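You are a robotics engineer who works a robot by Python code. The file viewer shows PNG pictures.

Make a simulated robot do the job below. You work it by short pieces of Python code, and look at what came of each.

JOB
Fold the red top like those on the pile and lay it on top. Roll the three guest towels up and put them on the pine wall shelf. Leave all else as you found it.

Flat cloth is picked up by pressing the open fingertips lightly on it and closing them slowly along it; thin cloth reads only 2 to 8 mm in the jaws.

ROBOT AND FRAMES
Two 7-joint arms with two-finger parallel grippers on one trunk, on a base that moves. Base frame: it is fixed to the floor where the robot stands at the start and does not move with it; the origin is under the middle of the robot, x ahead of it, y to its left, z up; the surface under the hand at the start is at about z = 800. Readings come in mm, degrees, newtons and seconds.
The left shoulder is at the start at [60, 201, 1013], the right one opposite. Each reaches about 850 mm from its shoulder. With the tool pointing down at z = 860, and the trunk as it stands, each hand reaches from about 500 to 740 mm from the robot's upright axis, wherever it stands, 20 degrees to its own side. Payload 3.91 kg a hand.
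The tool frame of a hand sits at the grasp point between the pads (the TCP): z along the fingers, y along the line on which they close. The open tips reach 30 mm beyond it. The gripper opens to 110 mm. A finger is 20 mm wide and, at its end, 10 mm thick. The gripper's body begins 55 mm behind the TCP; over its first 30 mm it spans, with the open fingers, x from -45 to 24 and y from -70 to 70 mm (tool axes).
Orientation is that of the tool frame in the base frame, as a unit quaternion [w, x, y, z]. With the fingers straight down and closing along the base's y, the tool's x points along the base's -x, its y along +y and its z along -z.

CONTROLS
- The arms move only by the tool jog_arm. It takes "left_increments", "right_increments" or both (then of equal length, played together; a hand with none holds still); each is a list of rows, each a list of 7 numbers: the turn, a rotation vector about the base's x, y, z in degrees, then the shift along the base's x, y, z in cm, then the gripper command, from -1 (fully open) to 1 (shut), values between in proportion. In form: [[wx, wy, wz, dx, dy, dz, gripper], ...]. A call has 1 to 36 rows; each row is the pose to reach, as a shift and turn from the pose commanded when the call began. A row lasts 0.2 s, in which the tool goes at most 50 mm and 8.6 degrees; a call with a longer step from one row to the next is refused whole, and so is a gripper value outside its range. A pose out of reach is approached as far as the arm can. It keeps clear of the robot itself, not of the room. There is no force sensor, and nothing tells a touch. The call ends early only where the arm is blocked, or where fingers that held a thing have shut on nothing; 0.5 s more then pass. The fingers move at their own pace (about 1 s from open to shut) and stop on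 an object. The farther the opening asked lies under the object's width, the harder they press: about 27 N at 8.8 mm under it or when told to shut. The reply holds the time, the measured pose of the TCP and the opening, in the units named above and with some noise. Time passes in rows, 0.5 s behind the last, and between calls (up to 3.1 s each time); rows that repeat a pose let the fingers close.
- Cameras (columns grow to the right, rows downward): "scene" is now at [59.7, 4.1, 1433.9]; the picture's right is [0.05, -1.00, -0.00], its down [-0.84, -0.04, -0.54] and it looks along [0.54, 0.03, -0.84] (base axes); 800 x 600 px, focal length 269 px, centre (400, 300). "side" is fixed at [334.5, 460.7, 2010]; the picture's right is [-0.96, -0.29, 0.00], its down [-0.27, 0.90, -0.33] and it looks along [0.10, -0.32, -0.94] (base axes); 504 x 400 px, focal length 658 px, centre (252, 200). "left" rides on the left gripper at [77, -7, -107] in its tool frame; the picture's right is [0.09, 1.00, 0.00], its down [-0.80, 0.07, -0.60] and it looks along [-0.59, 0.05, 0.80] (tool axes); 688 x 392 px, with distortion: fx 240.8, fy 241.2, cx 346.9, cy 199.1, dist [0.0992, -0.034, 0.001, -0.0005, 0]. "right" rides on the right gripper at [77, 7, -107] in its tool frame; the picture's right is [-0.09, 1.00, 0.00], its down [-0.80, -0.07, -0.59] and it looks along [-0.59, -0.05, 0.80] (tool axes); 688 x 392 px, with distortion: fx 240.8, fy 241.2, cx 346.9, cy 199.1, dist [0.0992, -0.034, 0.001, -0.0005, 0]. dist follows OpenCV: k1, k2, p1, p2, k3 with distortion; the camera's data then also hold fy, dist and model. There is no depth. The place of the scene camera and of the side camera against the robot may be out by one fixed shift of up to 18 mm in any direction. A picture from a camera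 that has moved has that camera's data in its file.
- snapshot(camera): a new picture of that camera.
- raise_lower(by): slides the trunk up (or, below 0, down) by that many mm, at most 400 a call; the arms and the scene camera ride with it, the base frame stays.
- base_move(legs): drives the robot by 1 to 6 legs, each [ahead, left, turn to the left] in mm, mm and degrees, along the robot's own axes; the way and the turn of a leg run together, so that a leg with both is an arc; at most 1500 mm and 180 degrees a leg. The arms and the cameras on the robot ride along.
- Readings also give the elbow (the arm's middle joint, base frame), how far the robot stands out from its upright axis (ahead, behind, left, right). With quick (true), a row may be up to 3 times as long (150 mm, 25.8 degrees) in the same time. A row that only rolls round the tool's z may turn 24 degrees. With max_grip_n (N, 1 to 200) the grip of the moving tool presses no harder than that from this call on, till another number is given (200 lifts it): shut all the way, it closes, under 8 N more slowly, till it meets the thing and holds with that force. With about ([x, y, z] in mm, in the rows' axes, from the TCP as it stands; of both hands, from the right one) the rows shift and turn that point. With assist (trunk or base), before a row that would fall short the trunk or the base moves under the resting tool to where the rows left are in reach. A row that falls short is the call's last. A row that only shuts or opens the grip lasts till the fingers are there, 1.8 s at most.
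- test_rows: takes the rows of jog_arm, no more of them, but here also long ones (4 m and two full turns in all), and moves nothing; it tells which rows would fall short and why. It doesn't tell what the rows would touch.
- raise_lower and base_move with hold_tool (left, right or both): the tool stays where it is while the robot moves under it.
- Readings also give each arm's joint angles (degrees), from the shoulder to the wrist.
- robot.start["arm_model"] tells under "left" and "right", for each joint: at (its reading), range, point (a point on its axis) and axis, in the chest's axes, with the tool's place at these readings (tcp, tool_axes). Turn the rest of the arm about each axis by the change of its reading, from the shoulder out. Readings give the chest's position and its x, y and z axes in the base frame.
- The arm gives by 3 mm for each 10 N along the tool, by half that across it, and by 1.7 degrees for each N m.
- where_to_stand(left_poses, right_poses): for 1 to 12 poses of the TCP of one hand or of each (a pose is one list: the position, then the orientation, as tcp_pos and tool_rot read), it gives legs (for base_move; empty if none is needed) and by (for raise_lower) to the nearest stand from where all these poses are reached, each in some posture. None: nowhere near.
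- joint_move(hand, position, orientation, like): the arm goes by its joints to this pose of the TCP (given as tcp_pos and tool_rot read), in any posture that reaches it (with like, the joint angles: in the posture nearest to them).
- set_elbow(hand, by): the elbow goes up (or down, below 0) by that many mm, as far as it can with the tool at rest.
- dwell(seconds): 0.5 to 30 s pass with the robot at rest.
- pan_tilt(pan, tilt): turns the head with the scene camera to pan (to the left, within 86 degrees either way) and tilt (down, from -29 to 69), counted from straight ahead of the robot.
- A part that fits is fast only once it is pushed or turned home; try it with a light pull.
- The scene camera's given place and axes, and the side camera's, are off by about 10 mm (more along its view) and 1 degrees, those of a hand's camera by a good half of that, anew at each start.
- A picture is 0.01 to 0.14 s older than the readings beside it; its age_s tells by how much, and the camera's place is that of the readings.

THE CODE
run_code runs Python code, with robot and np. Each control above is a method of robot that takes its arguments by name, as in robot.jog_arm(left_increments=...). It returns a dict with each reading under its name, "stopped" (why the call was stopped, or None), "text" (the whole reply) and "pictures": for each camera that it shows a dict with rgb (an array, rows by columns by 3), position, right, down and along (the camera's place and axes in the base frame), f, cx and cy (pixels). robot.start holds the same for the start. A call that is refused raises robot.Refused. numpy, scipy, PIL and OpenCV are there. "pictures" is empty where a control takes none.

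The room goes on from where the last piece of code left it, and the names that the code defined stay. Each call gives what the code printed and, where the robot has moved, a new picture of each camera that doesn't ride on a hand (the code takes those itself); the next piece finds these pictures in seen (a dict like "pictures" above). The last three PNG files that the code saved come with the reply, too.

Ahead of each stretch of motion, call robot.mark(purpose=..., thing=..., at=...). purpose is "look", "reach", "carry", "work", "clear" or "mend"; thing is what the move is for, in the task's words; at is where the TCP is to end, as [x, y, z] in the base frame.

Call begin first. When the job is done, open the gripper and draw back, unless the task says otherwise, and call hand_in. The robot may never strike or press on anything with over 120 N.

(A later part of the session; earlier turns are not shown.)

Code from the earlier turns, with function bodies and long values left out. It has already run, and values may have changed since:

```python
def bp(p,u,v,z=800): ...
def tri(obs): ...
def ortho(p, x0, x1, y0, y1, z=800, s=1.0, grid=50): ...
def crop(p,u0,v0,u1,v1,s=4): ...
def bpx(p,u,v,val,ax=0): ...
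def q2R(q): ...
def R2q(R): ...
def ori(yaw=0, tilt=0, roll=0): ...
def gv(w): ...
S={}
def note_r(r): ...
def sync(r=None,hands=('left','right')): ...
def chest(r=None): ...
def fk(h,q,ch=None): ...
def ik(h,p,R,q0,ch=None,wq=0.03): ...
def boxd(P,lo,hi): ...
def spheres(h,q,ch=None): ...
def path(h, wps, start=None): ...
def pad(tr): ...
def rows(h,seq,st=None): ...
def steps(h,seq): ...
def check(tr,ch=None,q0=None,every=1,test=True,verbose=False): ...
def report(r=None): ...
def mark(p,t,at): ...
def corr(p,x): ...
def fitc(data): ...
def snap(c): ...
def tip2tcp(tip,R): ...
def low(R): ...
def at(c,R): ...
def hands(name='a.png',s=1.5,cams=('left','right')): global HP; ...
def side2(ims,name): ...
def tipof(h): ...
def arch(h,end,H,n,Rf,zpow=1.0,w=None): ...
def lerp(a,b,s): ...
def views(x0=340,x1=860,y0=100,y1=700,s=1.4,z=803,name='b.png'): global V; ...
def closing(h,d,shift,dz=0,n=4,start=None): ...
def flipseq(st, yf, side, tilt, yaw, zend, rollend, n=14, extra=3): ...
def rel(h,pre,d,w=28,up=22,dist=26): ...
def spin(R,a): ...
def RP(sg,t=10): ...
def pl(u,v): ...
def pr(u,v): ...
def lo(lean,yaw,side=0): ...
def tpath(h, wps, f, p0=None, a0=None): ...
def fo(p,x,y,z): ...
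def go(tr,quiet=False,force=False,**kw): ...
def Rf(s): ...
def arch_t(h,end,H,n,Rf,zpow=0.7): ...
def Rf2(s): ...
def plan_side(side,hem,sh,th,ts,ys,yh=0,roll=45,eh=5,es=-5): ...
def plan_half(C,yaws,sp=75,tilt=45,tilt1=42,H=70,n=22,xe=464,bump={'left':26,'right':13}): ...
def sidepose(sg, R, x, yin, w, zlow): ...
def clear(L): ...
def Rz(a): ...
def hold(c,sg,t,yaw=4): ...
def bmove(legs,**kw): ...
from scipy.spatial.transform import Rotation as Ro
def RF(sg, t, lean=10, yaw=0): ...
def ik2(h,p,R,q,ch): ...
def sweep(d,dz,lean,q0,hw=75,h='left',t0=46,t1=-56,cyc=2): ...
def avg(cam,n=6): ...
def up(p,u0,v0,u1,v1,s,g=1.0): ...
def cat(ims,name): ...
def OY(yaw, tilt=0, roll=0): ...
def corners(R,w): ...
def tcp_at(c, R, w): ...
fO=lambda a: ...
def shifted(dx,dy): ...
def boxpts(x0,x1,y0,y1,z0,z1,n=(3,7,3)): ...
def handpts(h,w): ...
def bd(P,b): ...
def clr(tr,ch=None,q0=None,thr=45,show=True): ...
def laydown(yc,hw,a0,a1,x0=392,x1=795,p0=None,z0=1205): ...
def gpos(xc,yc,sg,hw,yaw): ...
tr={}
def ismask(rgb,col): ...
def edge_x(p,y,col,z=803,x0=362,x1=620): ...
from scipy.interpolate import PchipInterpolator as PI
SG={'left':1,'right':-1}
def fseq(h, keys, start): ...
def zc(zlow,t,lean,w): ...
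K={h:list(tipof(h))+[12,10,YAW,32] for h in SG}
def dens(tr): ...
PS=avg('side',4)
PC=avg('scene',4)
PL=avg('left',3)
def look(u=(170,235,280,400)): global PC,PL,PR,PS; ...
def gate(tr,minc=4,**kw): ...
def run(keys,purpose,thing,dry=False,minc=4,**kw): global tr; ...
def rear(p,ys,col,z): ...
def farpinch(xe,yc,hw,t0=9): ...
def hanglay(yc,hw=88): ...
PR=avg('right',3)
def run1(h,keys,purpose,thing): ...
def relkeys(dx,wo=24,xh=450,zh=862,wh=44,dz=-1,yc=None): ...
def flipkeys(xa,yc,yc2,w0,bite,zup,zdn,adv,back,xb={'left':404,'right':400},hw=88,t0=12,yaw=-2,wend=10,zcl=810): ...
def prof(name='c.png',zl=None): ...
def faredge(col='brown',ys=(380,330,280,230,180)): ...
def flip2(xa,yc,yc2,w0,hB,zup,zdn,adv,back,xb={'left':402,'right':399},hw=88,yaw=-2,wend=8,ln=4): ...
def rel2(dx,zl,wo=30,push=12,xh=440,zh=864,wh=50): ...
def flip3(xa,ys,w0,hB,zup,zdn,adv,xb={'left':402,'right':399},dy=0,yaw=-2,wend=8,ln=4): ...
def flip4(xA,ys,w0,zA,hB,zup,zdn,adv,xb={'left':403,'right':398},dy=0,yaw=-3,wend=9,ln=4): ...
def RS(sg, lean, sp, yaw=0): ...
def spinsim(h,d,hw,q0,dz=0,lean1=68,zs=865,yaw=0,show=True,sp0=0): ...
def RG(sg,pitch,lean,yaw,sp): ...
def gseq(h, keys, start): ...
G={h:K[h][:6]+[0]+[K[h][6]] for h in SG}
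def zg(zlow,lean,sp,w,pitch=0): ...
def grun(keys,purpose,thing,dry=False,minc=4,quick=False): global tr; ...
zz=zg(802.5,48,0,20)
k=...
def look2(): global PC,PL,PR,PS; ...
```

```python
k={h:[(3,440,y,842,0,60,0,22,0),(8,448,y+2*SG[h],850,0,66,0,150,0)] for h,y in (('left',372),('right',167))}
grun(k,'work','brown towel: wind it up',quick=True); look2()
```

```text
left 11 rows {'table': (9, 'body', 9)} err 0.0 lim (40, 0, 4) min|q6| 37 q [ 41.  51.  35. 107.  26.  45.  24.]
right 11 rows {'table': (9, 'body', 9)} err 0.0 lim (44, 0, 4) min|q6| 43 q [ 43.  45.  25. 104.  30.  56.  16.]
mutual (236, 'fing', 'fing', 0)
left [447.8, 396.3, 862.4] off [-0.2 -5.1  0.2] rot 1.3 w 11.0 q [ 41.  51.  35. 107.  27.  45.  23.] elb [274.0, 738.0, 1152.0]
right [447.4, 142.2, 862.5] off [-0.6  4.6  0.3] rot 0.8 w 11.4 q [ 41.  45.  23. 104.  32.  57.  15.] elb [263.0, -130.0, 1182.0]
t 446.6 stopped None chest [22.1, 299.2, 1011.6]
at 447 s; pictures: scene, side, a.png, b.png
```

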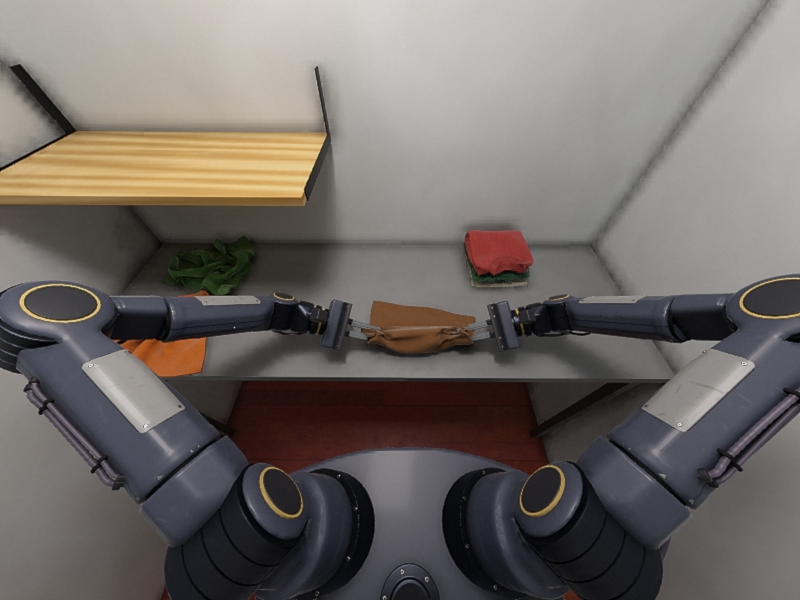

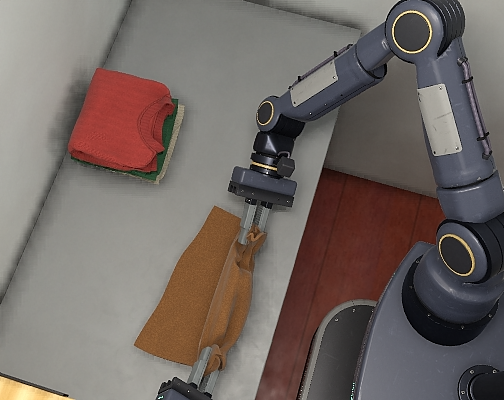

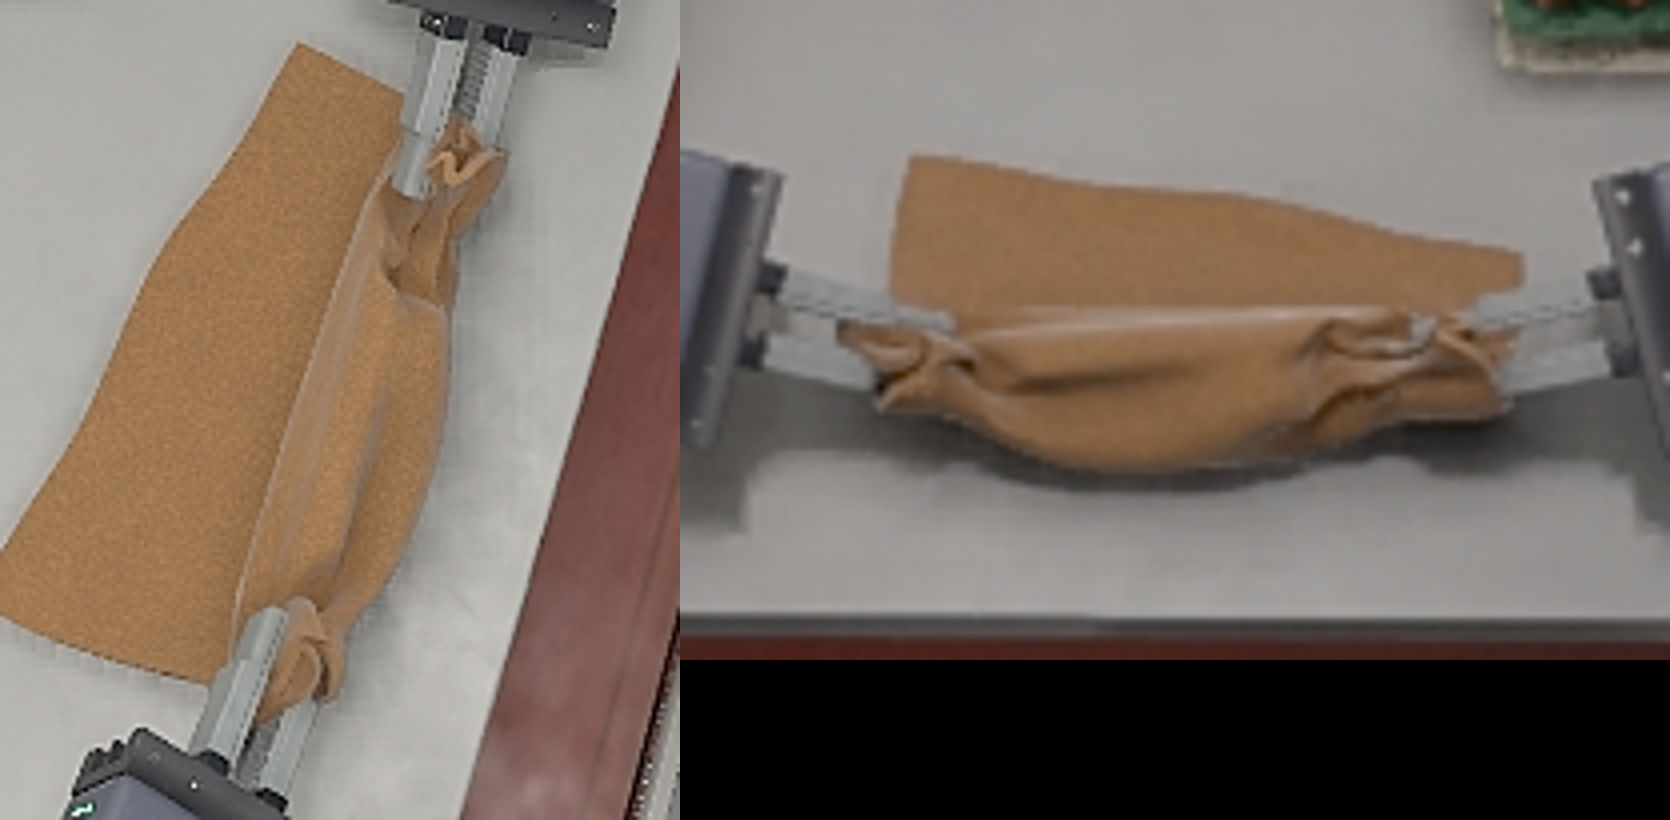

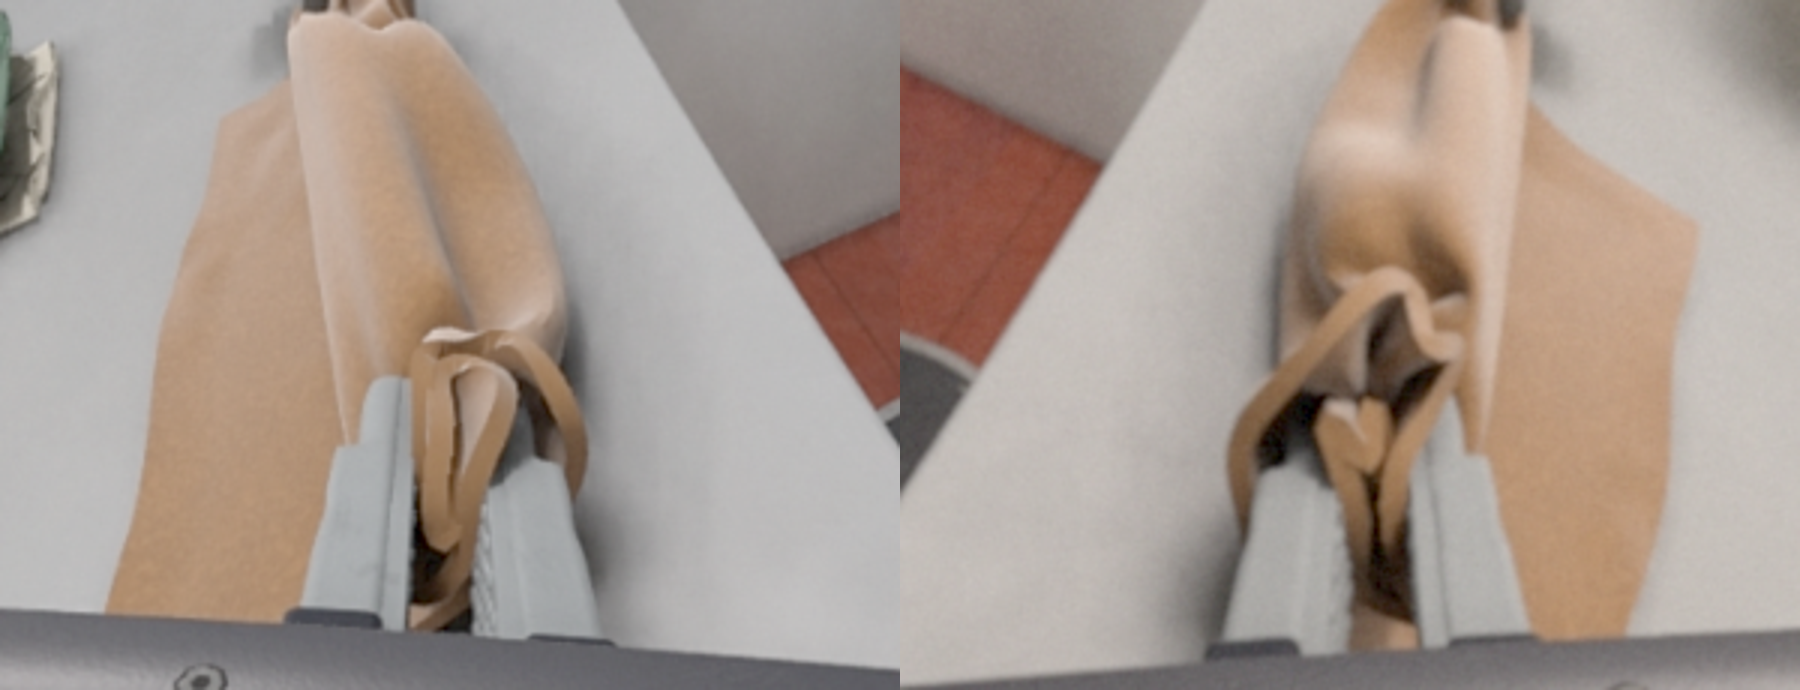

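```python
k={'left':[(2,450,366,852,0,66,0,178,0),(5,460,366,854,0,66,0,268,0),(2,466,368,846,0,62,0,300,0)],
   'right':[(2,450,173,852,0,66,0,178,0),(5,460,173,854,0,66,0,268,0),(2,466,171,846,0,62,0,300,0)]}
grun(k,'work','brown towel: wind it up',quick=True); look2()
```

```text
left 9 rows {'table': (13, 'body', 4)} err 0.0 lim (14, 8, 7) min|q6| 45 q [ 14.  45.   2. 104.  51.  55. 158.]
right 9 rows {'table': (13, 'body', 4)} err 0.0 lim (17, 8, 7) min|q6| 57 q [ 16.  43.  -7. 102.  49.  65. 155.]
mutual (229, 'fing', 'fing', 8)
left [466.5, 394.0, 859.2] off [ 0.5 -0.5 -0.9] rot 0.3 w 10.6 q [ 12.  44.   0. 105.  52.  55. 157.] elb [308.0, 634.0, 1221.0]
right [465.5, 144.0, 860.1] off [-0.5 -0.5  0. ] rot 0.3 w 10.3 q [ 15.  42.  -8. 102.  50.  65. 154.] elb [304.0, -41.0, 1226.0]
t 449.6 stopped None chest [22.2, 299.1, 1011.9]
at 450 s; pictures: scene, side, a.png, b.png
```

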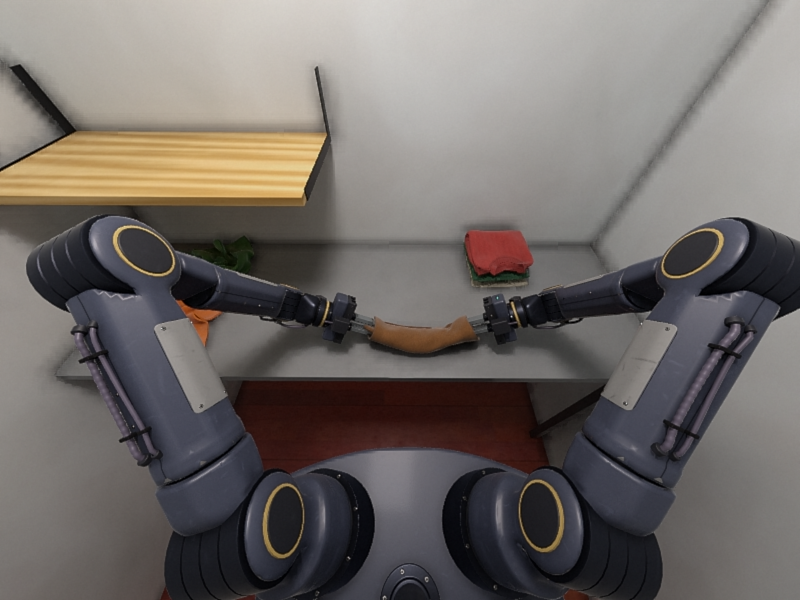

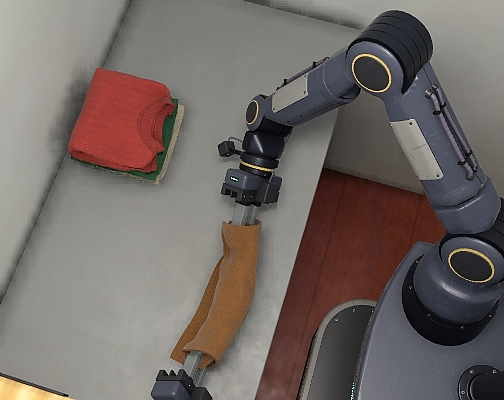

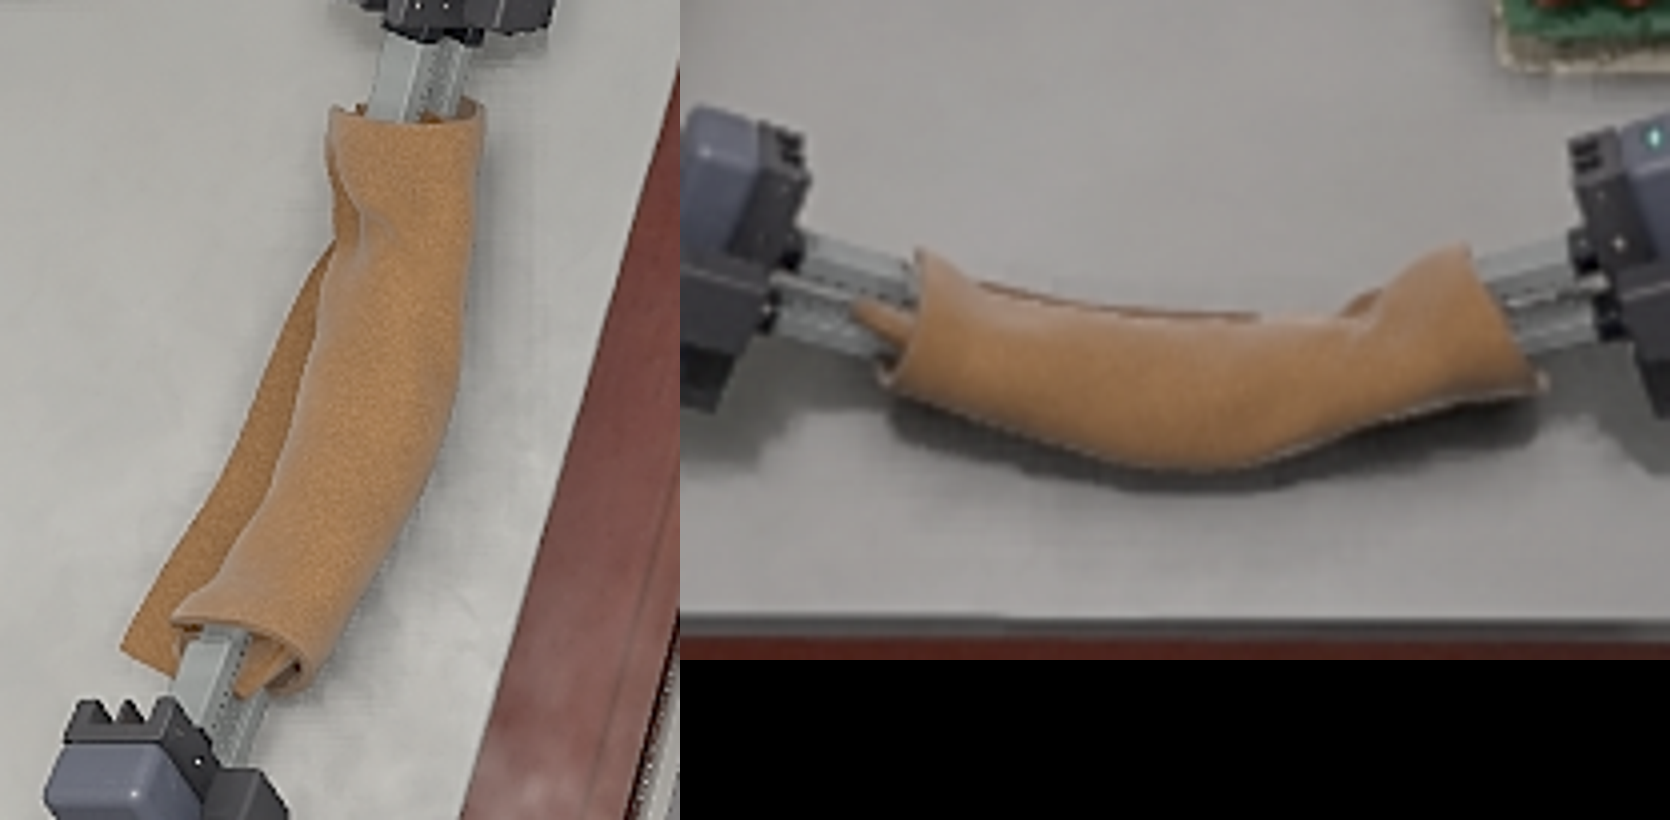

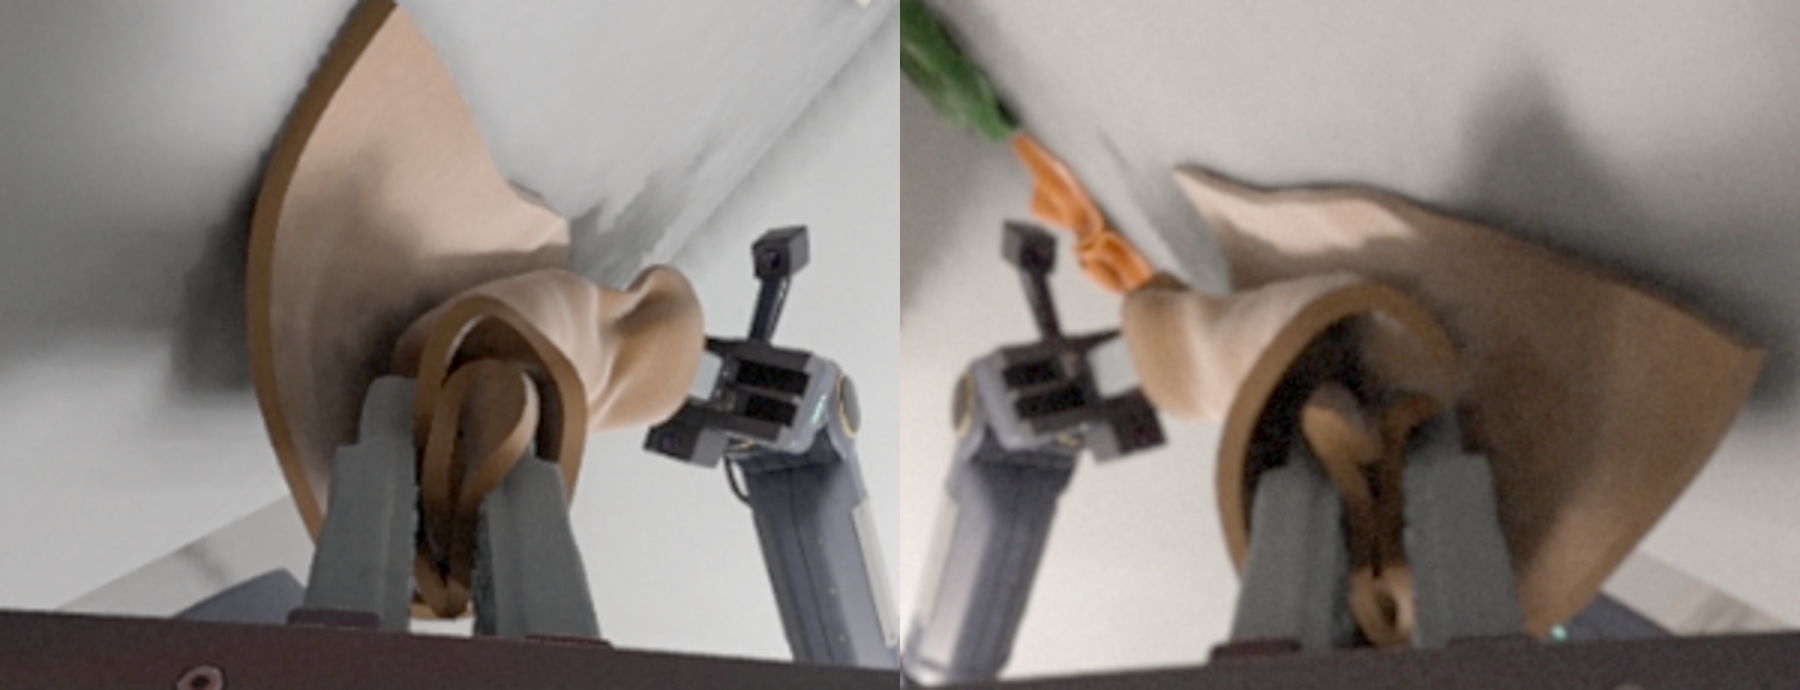

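```python
def tz(h,g): return RG(SG[h],*g[3:7]).apply([0,0,1.])
def withdraw(h,g,w,d=58,n=4):
    p=np.array(g[:3]); a=tz(h,g); q=p-a*d
    return [(2,*p,*g[3:7],w),(n,*q,*g[3:7],w)]
k={}
for h,y in (('left',370),('right',169)):
    g=[455,y,824,0,54,20*SG[h],312,0]
    k[h]=[(4,*g)]
grun(k,'work','brown towel: set the roll down'); look2()
```

```text
left 4 rows {'table': (19, 'body', 3)} err 0.0 lim (14, 1, 7) min|q6| 33 q [ 13.  39.   2. 121.  77.  33. 156.]
right 4 rows {'table': (19, 'body', 3)} err 0.0 lim (14, 3, 7) min|q6| 44 q [ 14.  36.  -9. 119.  69.  44. 158.]
mutual (226, 'fing', 'fing', 3)
left [447.2, 392.3, 840.5] off [ 0.5 -0.5 -1.1] rot 0.3 w 10.6 q [ 14.  39.   4. 122.  76.  32. 156.] elb [283.0, 642.0, 1241.0]
right [446.0, 145.8, 841.2] off [-0.7 -0.4 -0.4] rot 0.1 w 10.3 q [ 14.  36.  -9. 120.  69.  44. 158.] elb [275.0, -39.0, 1253.0]
t 451.0 stopped None chest [21.9, 299.1, 1011.7]
at 451 s; pictures: scene, side, a.png, b.png
```

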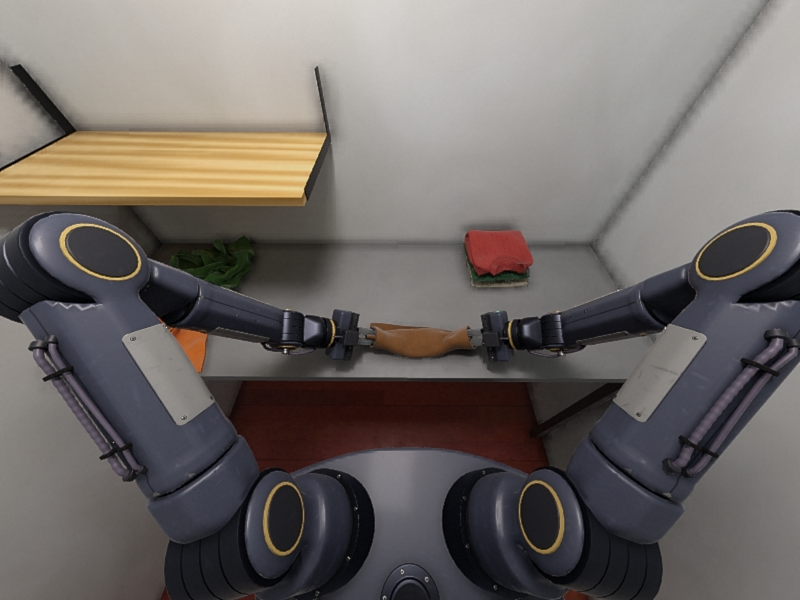

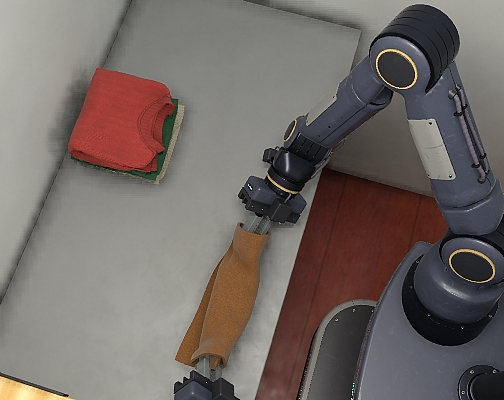

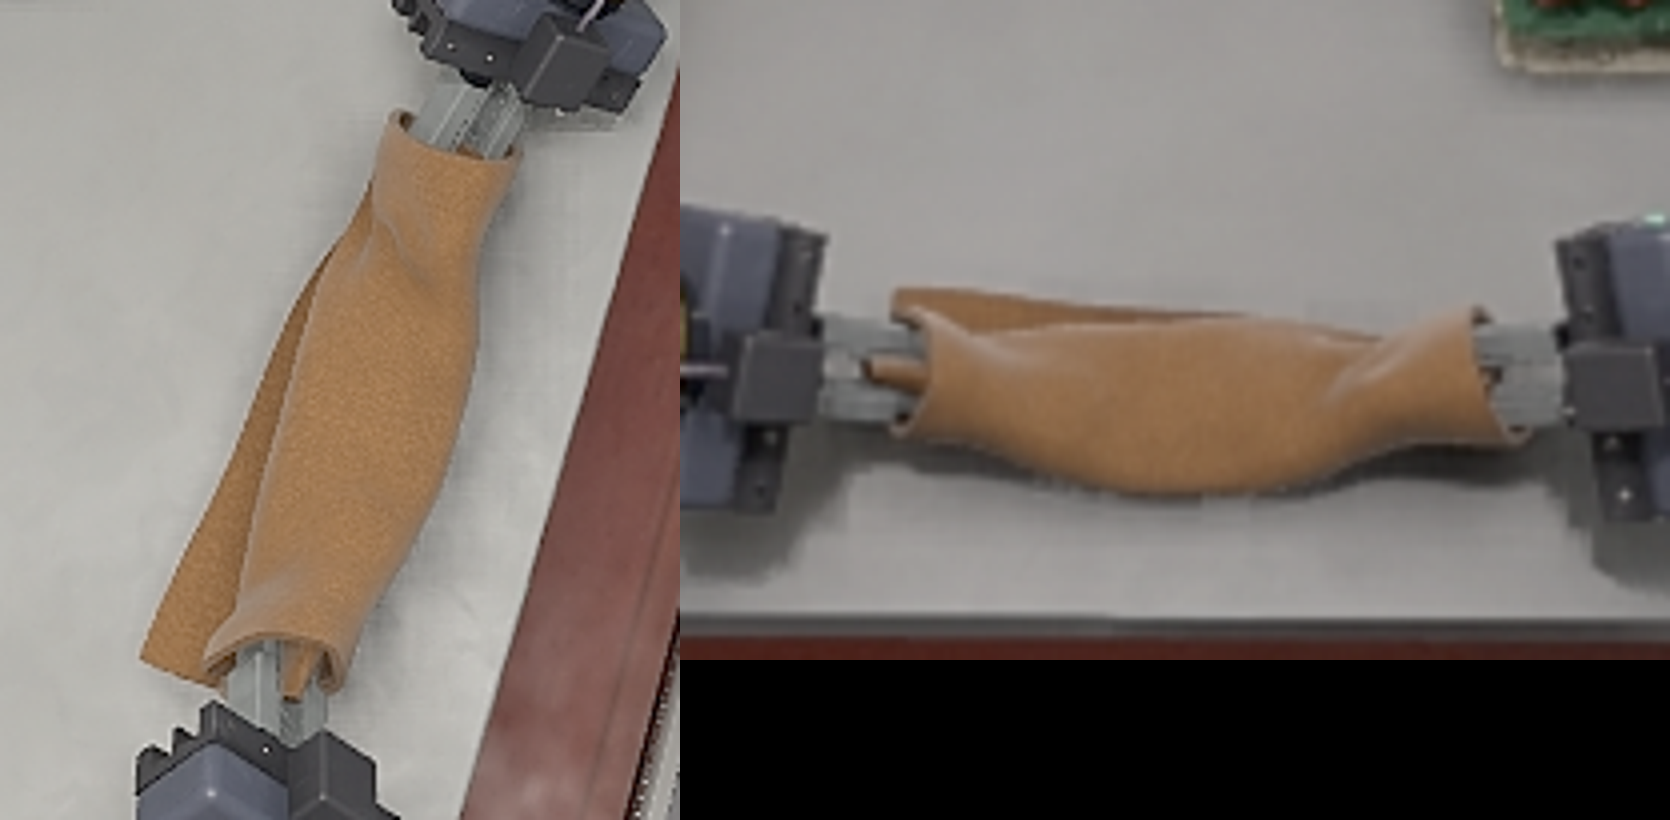

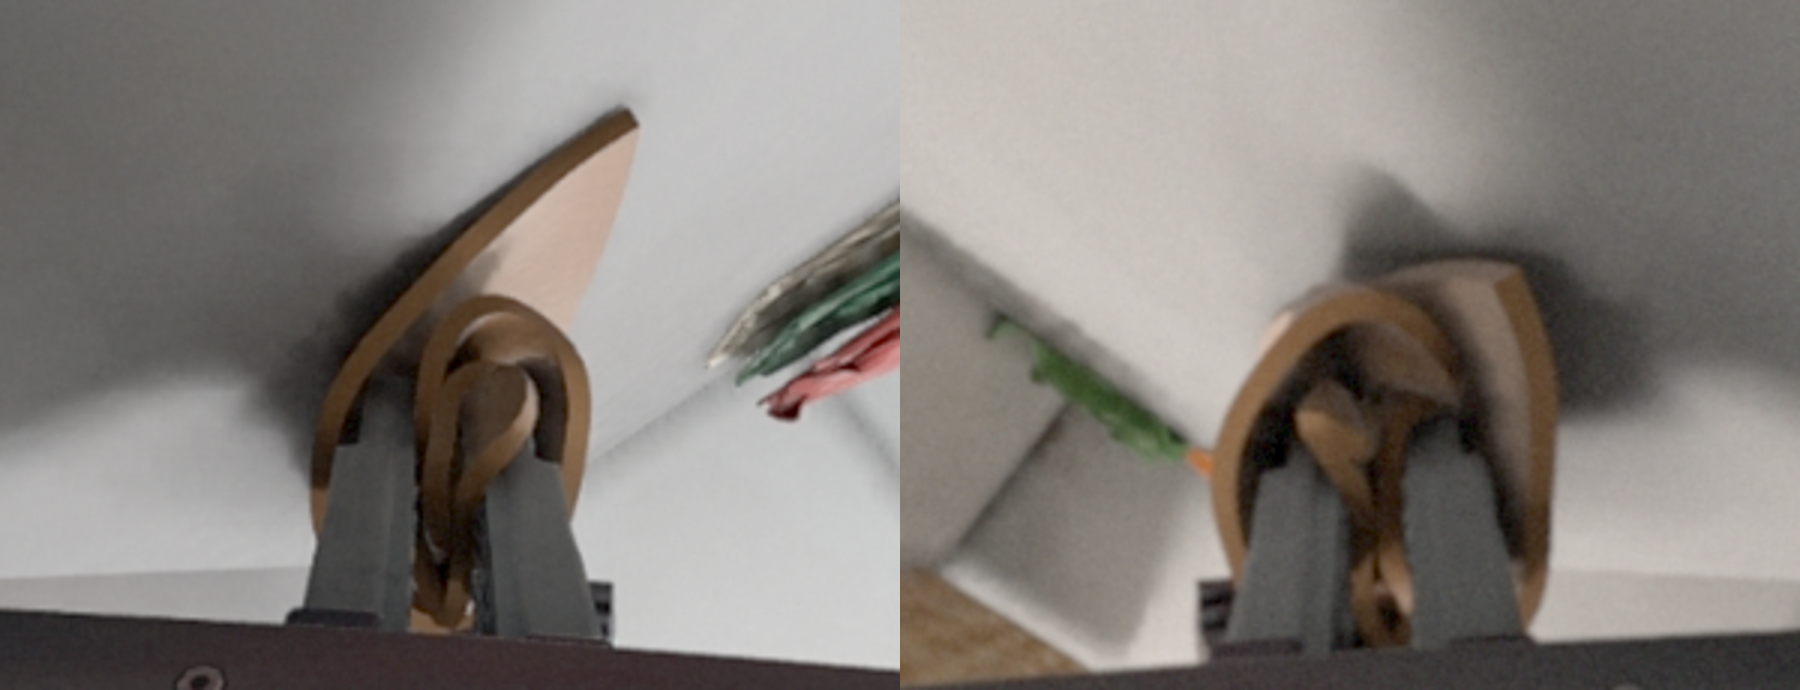

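```python
k={h:withdraw(h,G[h],22,62,4) for h in SG}
grun(k,'clear','brown towel'); look2(); views(360,560,80,460,2.2,820,'v.png')
```

```text
left 6 rows {'table': (19, 'body', 1)} err 0.0 lim (6, 5, 7) min|q6| 32 q [ 16.  29.  -1. 123.  64.  40. 166.]
right 6 rows {'table': (19, 'body', 1)} err 0.0 lim (7, 5, 7) min|q6| 44 q [ 16.  28. -14. 119.  59.  52. 165.]
mutual (222, 'fing', 'fing', 1)
left [429.3, 438.4, 876.4] off [-0.2 -1.5 -1.7] rot 0.4 w 21.7 q [ 16.  29.  -2. 124.  64.  40. 166.] elb [235.0, 645.0, 1274.0]
right [429.1, 98.4, 877.8] off [-0.4 -0.7 -0.3] rot 0.3 w 22.0 q [ 16.  27. -14. 119.  58.  52. 165.] elb [233.0, -43.0, 1279.0]
t 457.6 stopped None chest [21.8, 299.1, 1011.7]
at 458 s; pictures: scene, side, a.png, b.png, v.png
```

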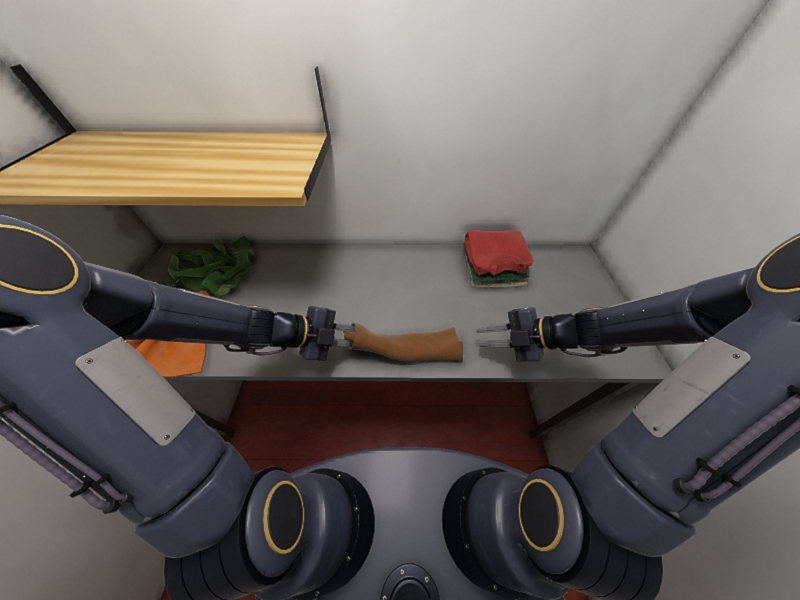

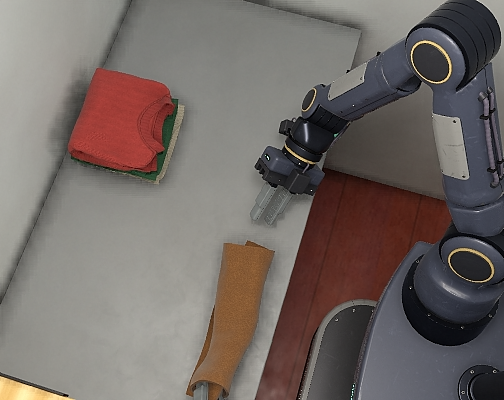

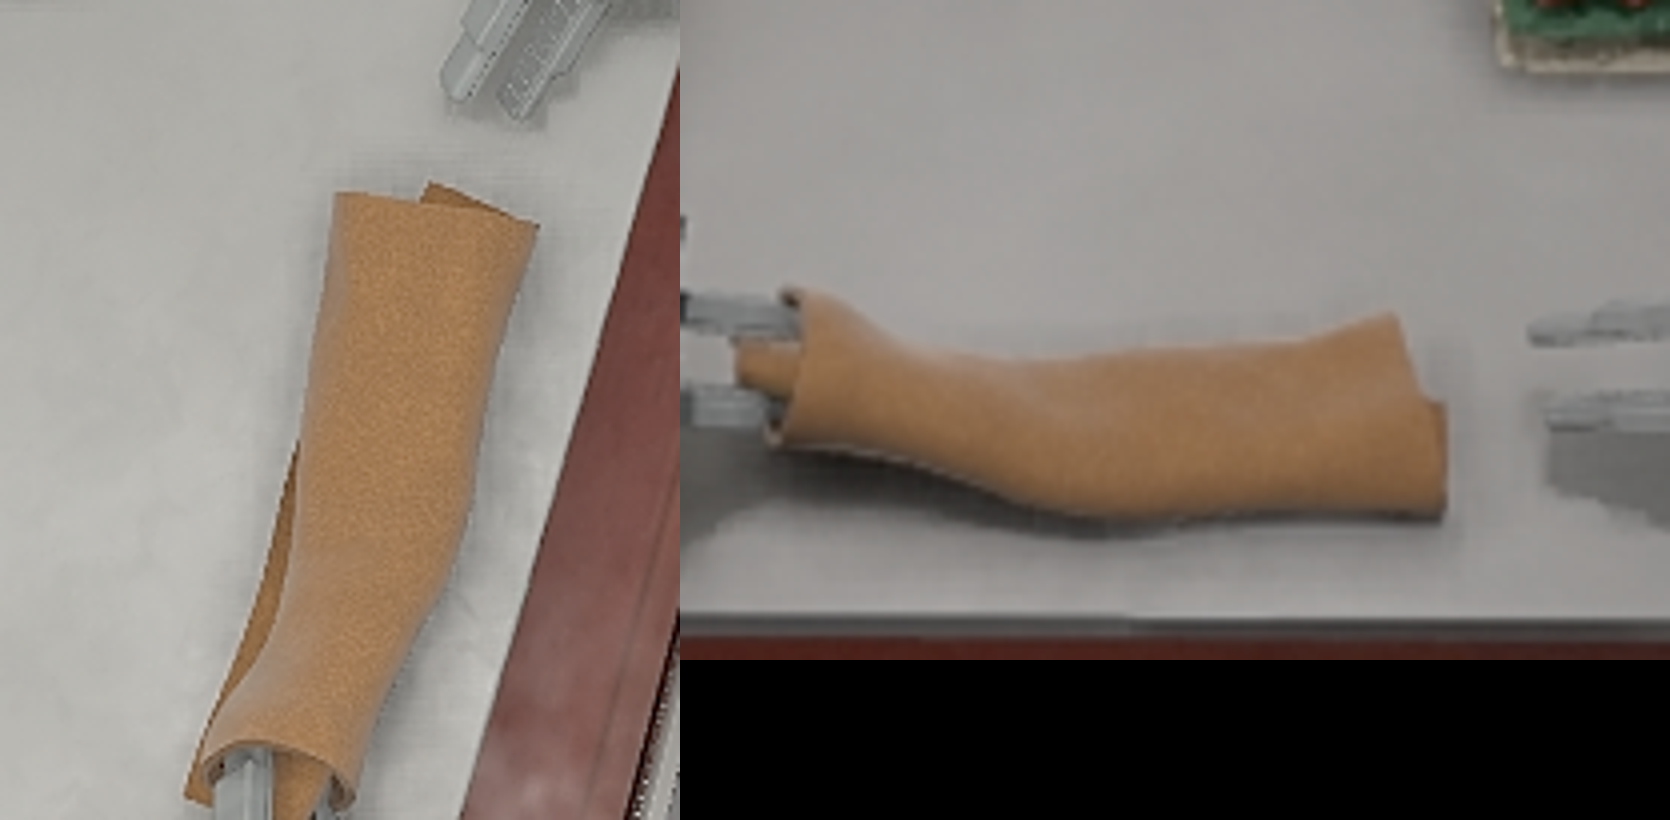

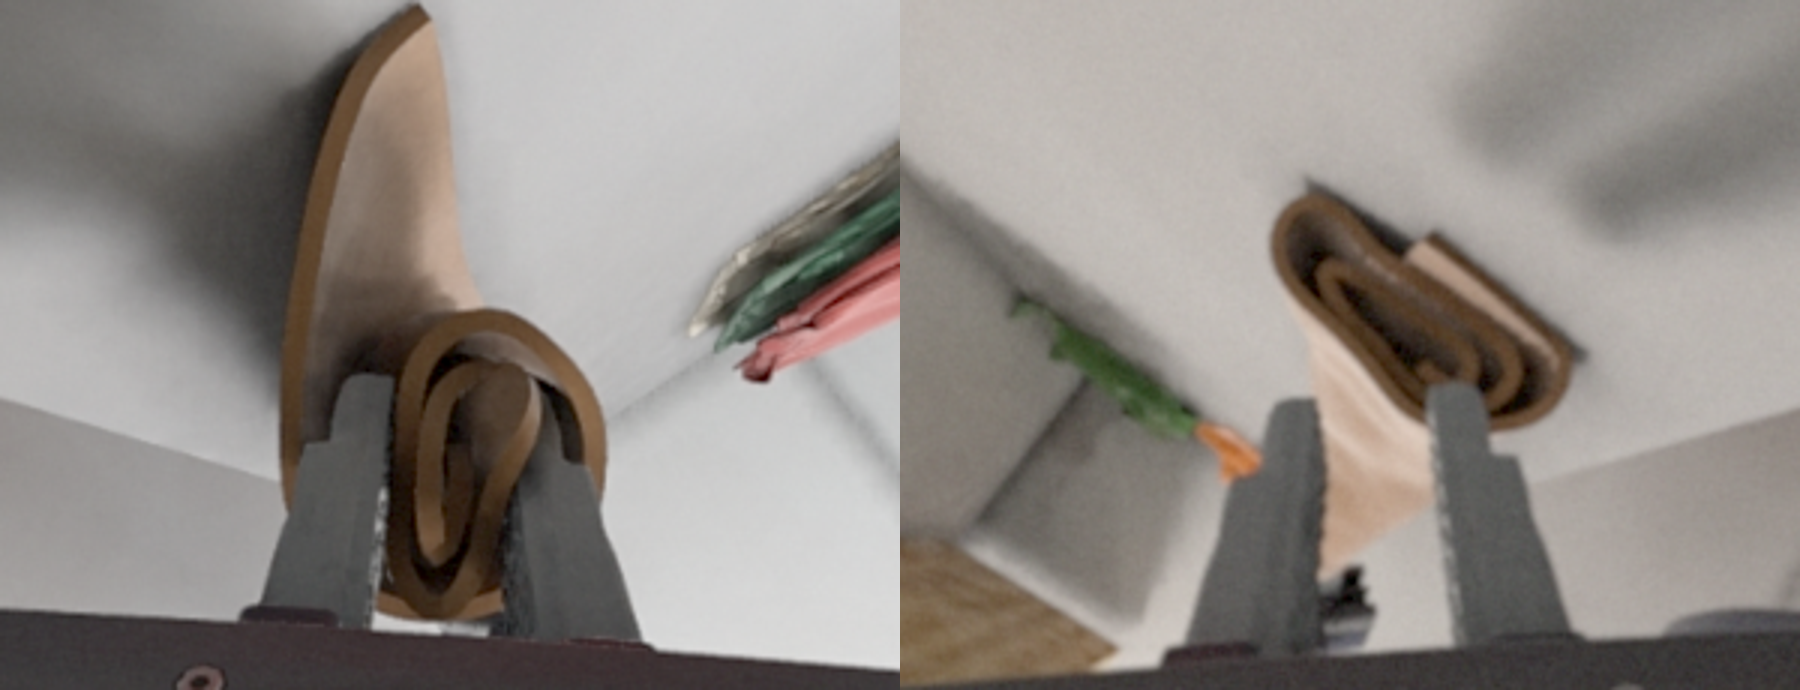

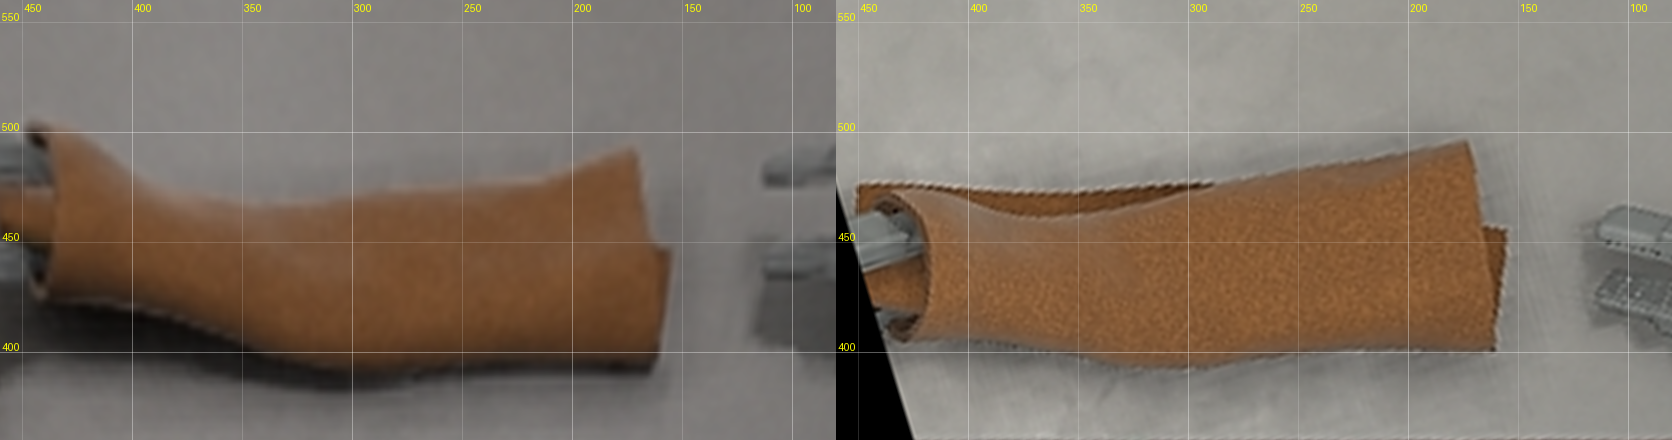

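```python
zr=zg(801.5,8,0,30,pitch=8)
kR=[(4,440,128,880,0,56,-12,235,30),(8,438,150,888,0,52,-2,70,60),(5,438,225,872,8,14,0,0,96),(3,441,236,zr+6,8,8,0,0,96),(5,441,236,zr+1,8,8,0,0,22),(1,441,236,zr+1,8,8,0,0,20)]
grun({'right':kR},'reach','brown towel roll',dry=True,quick=True)
tr['left']=[S['left']]*len(tr['right']); clr(tr,thr=30)
```

```text
right 26 rows {} err 0.0 lim (24, 0, 7) min|q6| 30 q [ -8.  38.  11. 116. -45.  30. -34.]
[array([27.4, 22.8])]
right 26 rows {} err 0.0 lim (24, 0, 7) min|q6| 30 q [ -8.  38.  11. 116. -45.  30. -34.]
left 26 rows {} err 0.0 lim (6, 0, 7) min|q6| 40 q [ 16.  29.  -2. 123.  64.  40. 166.]
mutual (142, 'fing', 'plug', 22)
at 458 s; pictures: none, as the robot has not moved
```

```python
import inspect
look()
print(G)
print(kR)
print(S.keys() if hasattr(S,'keys') else S)
```

```text
{'left': [np.float64(437.8445932811207), np.float64(417.13409258168105), np.float64(860.4426856421334), np.float64(0.0), np.float64(54.0), np.float64(20.0), np.float64(312.0), np.float64(22.0)], 'right': [np.float64(437.8445932811207), np.float64(121.86590741831895), np.float64(860.4426856421334), np.float64(0.0), np.float64(54.0), np.float64(-20.0), np.float64(312.0), np.float64(22.0)]}
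[(4, 440, 128, 880, 0, 56, -12, 235, 30), (8, 438, 150, 888, 0, 52, -2, 70, 60), (5, 438, 225, 872, 8, 14, 0, 0, 96), (3, 441, 236, np.float64(812.2196956251781), 8, 8, 0, 0, 96), (5, 441, 236, np.float64(807.2196956251781), 8, 8, 0, 0, 22), (1, 441, 236, np.float64(807.2196956251781), 8, 8, 0, 0, 20)]
dict_keys(['left', 'right'])
at 458 s; pictures: a.png, b.png
```

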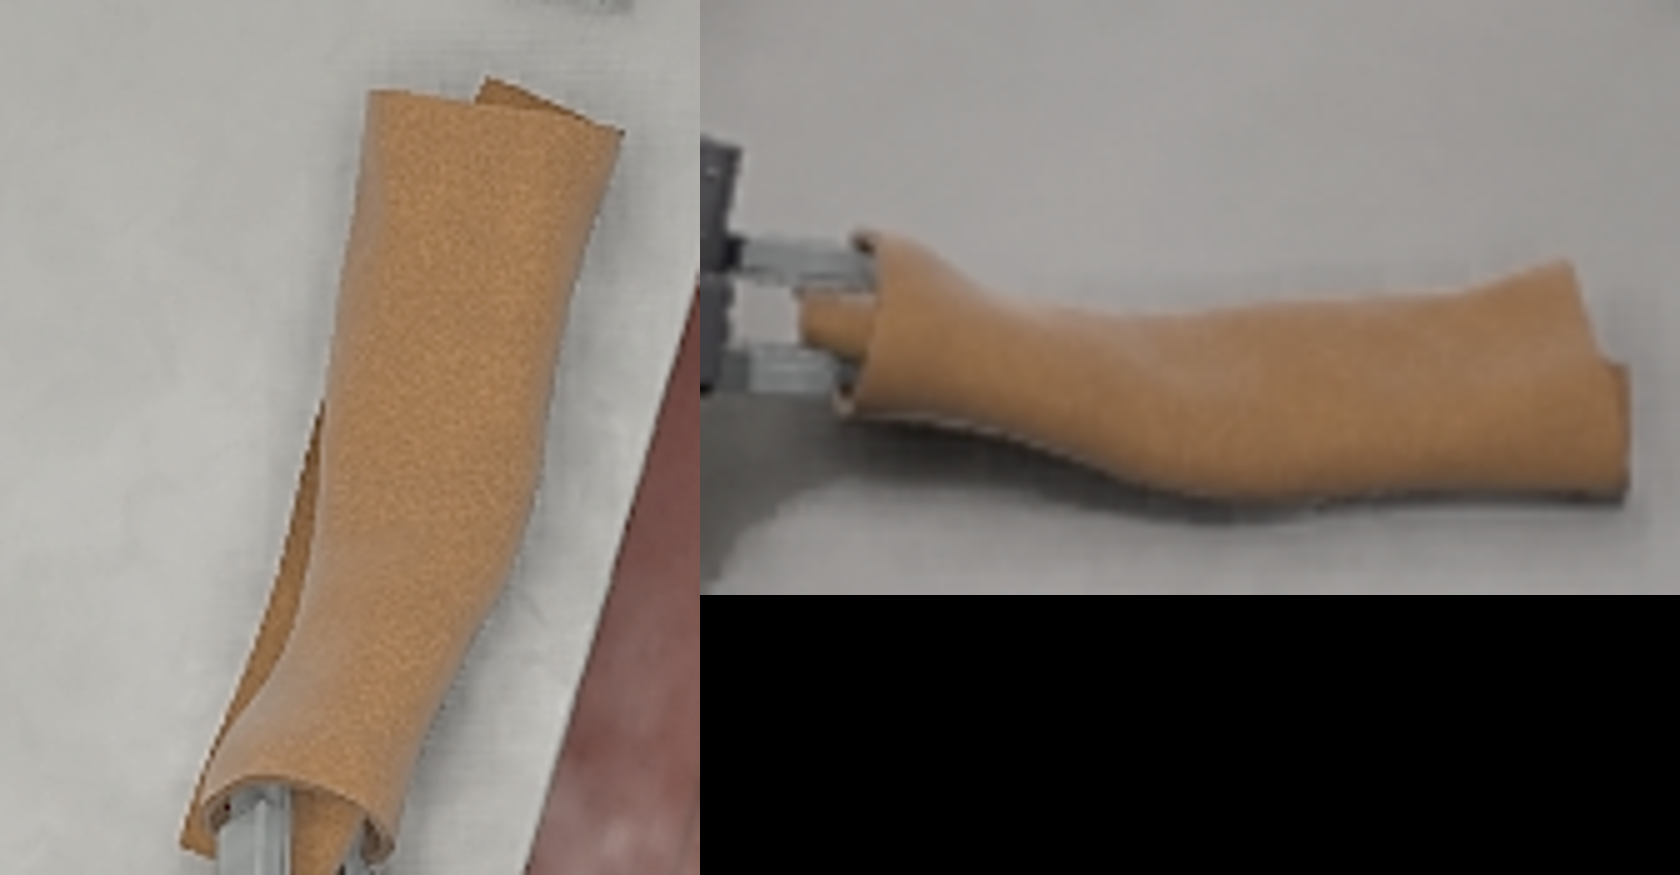

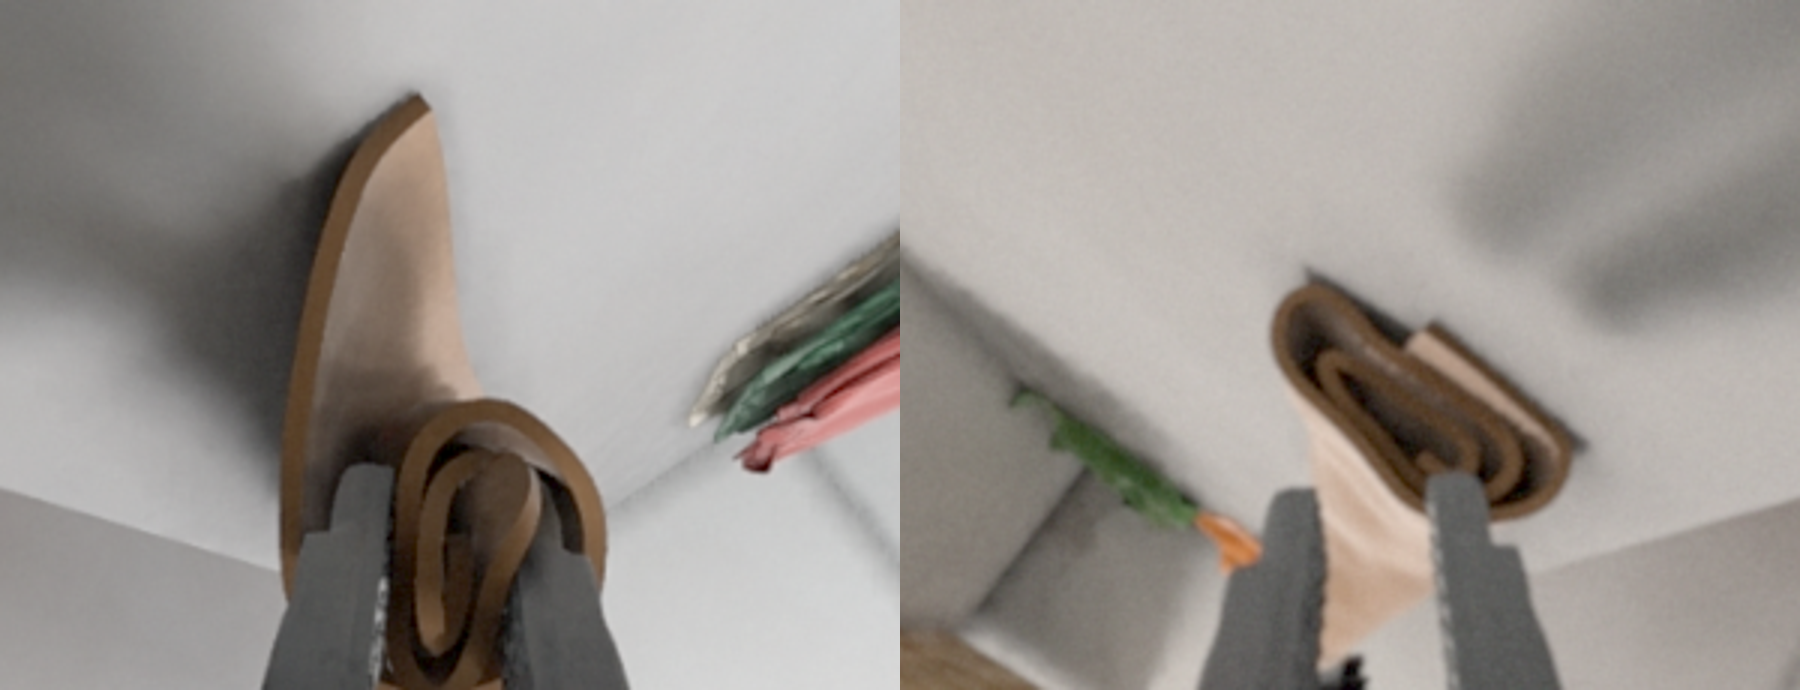

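```python
import time
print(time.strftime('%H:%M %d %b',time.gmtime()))
grun({'right':kR},'reach','brown towel roll',quick=True)
look()
print(S)
```

```text
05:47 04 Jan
right 26 rows {} err 0.0 lim (24, 0, 7) min|q6| 30 q [ -8.  38.  11. 116. -45.  30. -34.]
right hand would fall short: row 9, 10, 11, 12, 13, 14, 15, 16, 17, 18, 19, 20, 21, 22, 23, 24, 25, 26 (row 9: joint 7 at its end (1 is at the shoulder); short by 1.0 mm and 152.0 degrees; another posture of the arm reaches the last pose; with assist the robot looks for a place from which the rows are in reach)
Traceback (most recent call last):
  File "code149", line 3, in <module>
    grun({'right':kR},'reach','brown towel roll',quick=True)
    ~~~~^^^^^^^^^^^^^^^^^^^^^^^^^^^^^^^^^^^^^^^^^^^^^^^^^^^^
  File "code141", line 23, in grun
    go(tr,**({'quick':True} if quick else {})); G.update(Gn)
    ~~^^^^^^^^^^^^^^^^^^^^^^^^^^^^^^^^^^^^^^^^
  File "code48", line 11, in go
    if 'every row is in reach' not in tx and not force: print(tx[:600]);raise RuntimeError('not in reach; rows from %d not run'%a)
                                                                        ^^^^^^^^^^^^^^^^^^^^^^^^^^^^^^^^^^^^^^^^^^^^^^^^^^^^^^^^^^
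RuntimeError: not in reach; rows from 0 not run
at 458 s; pictures: scene, side
```

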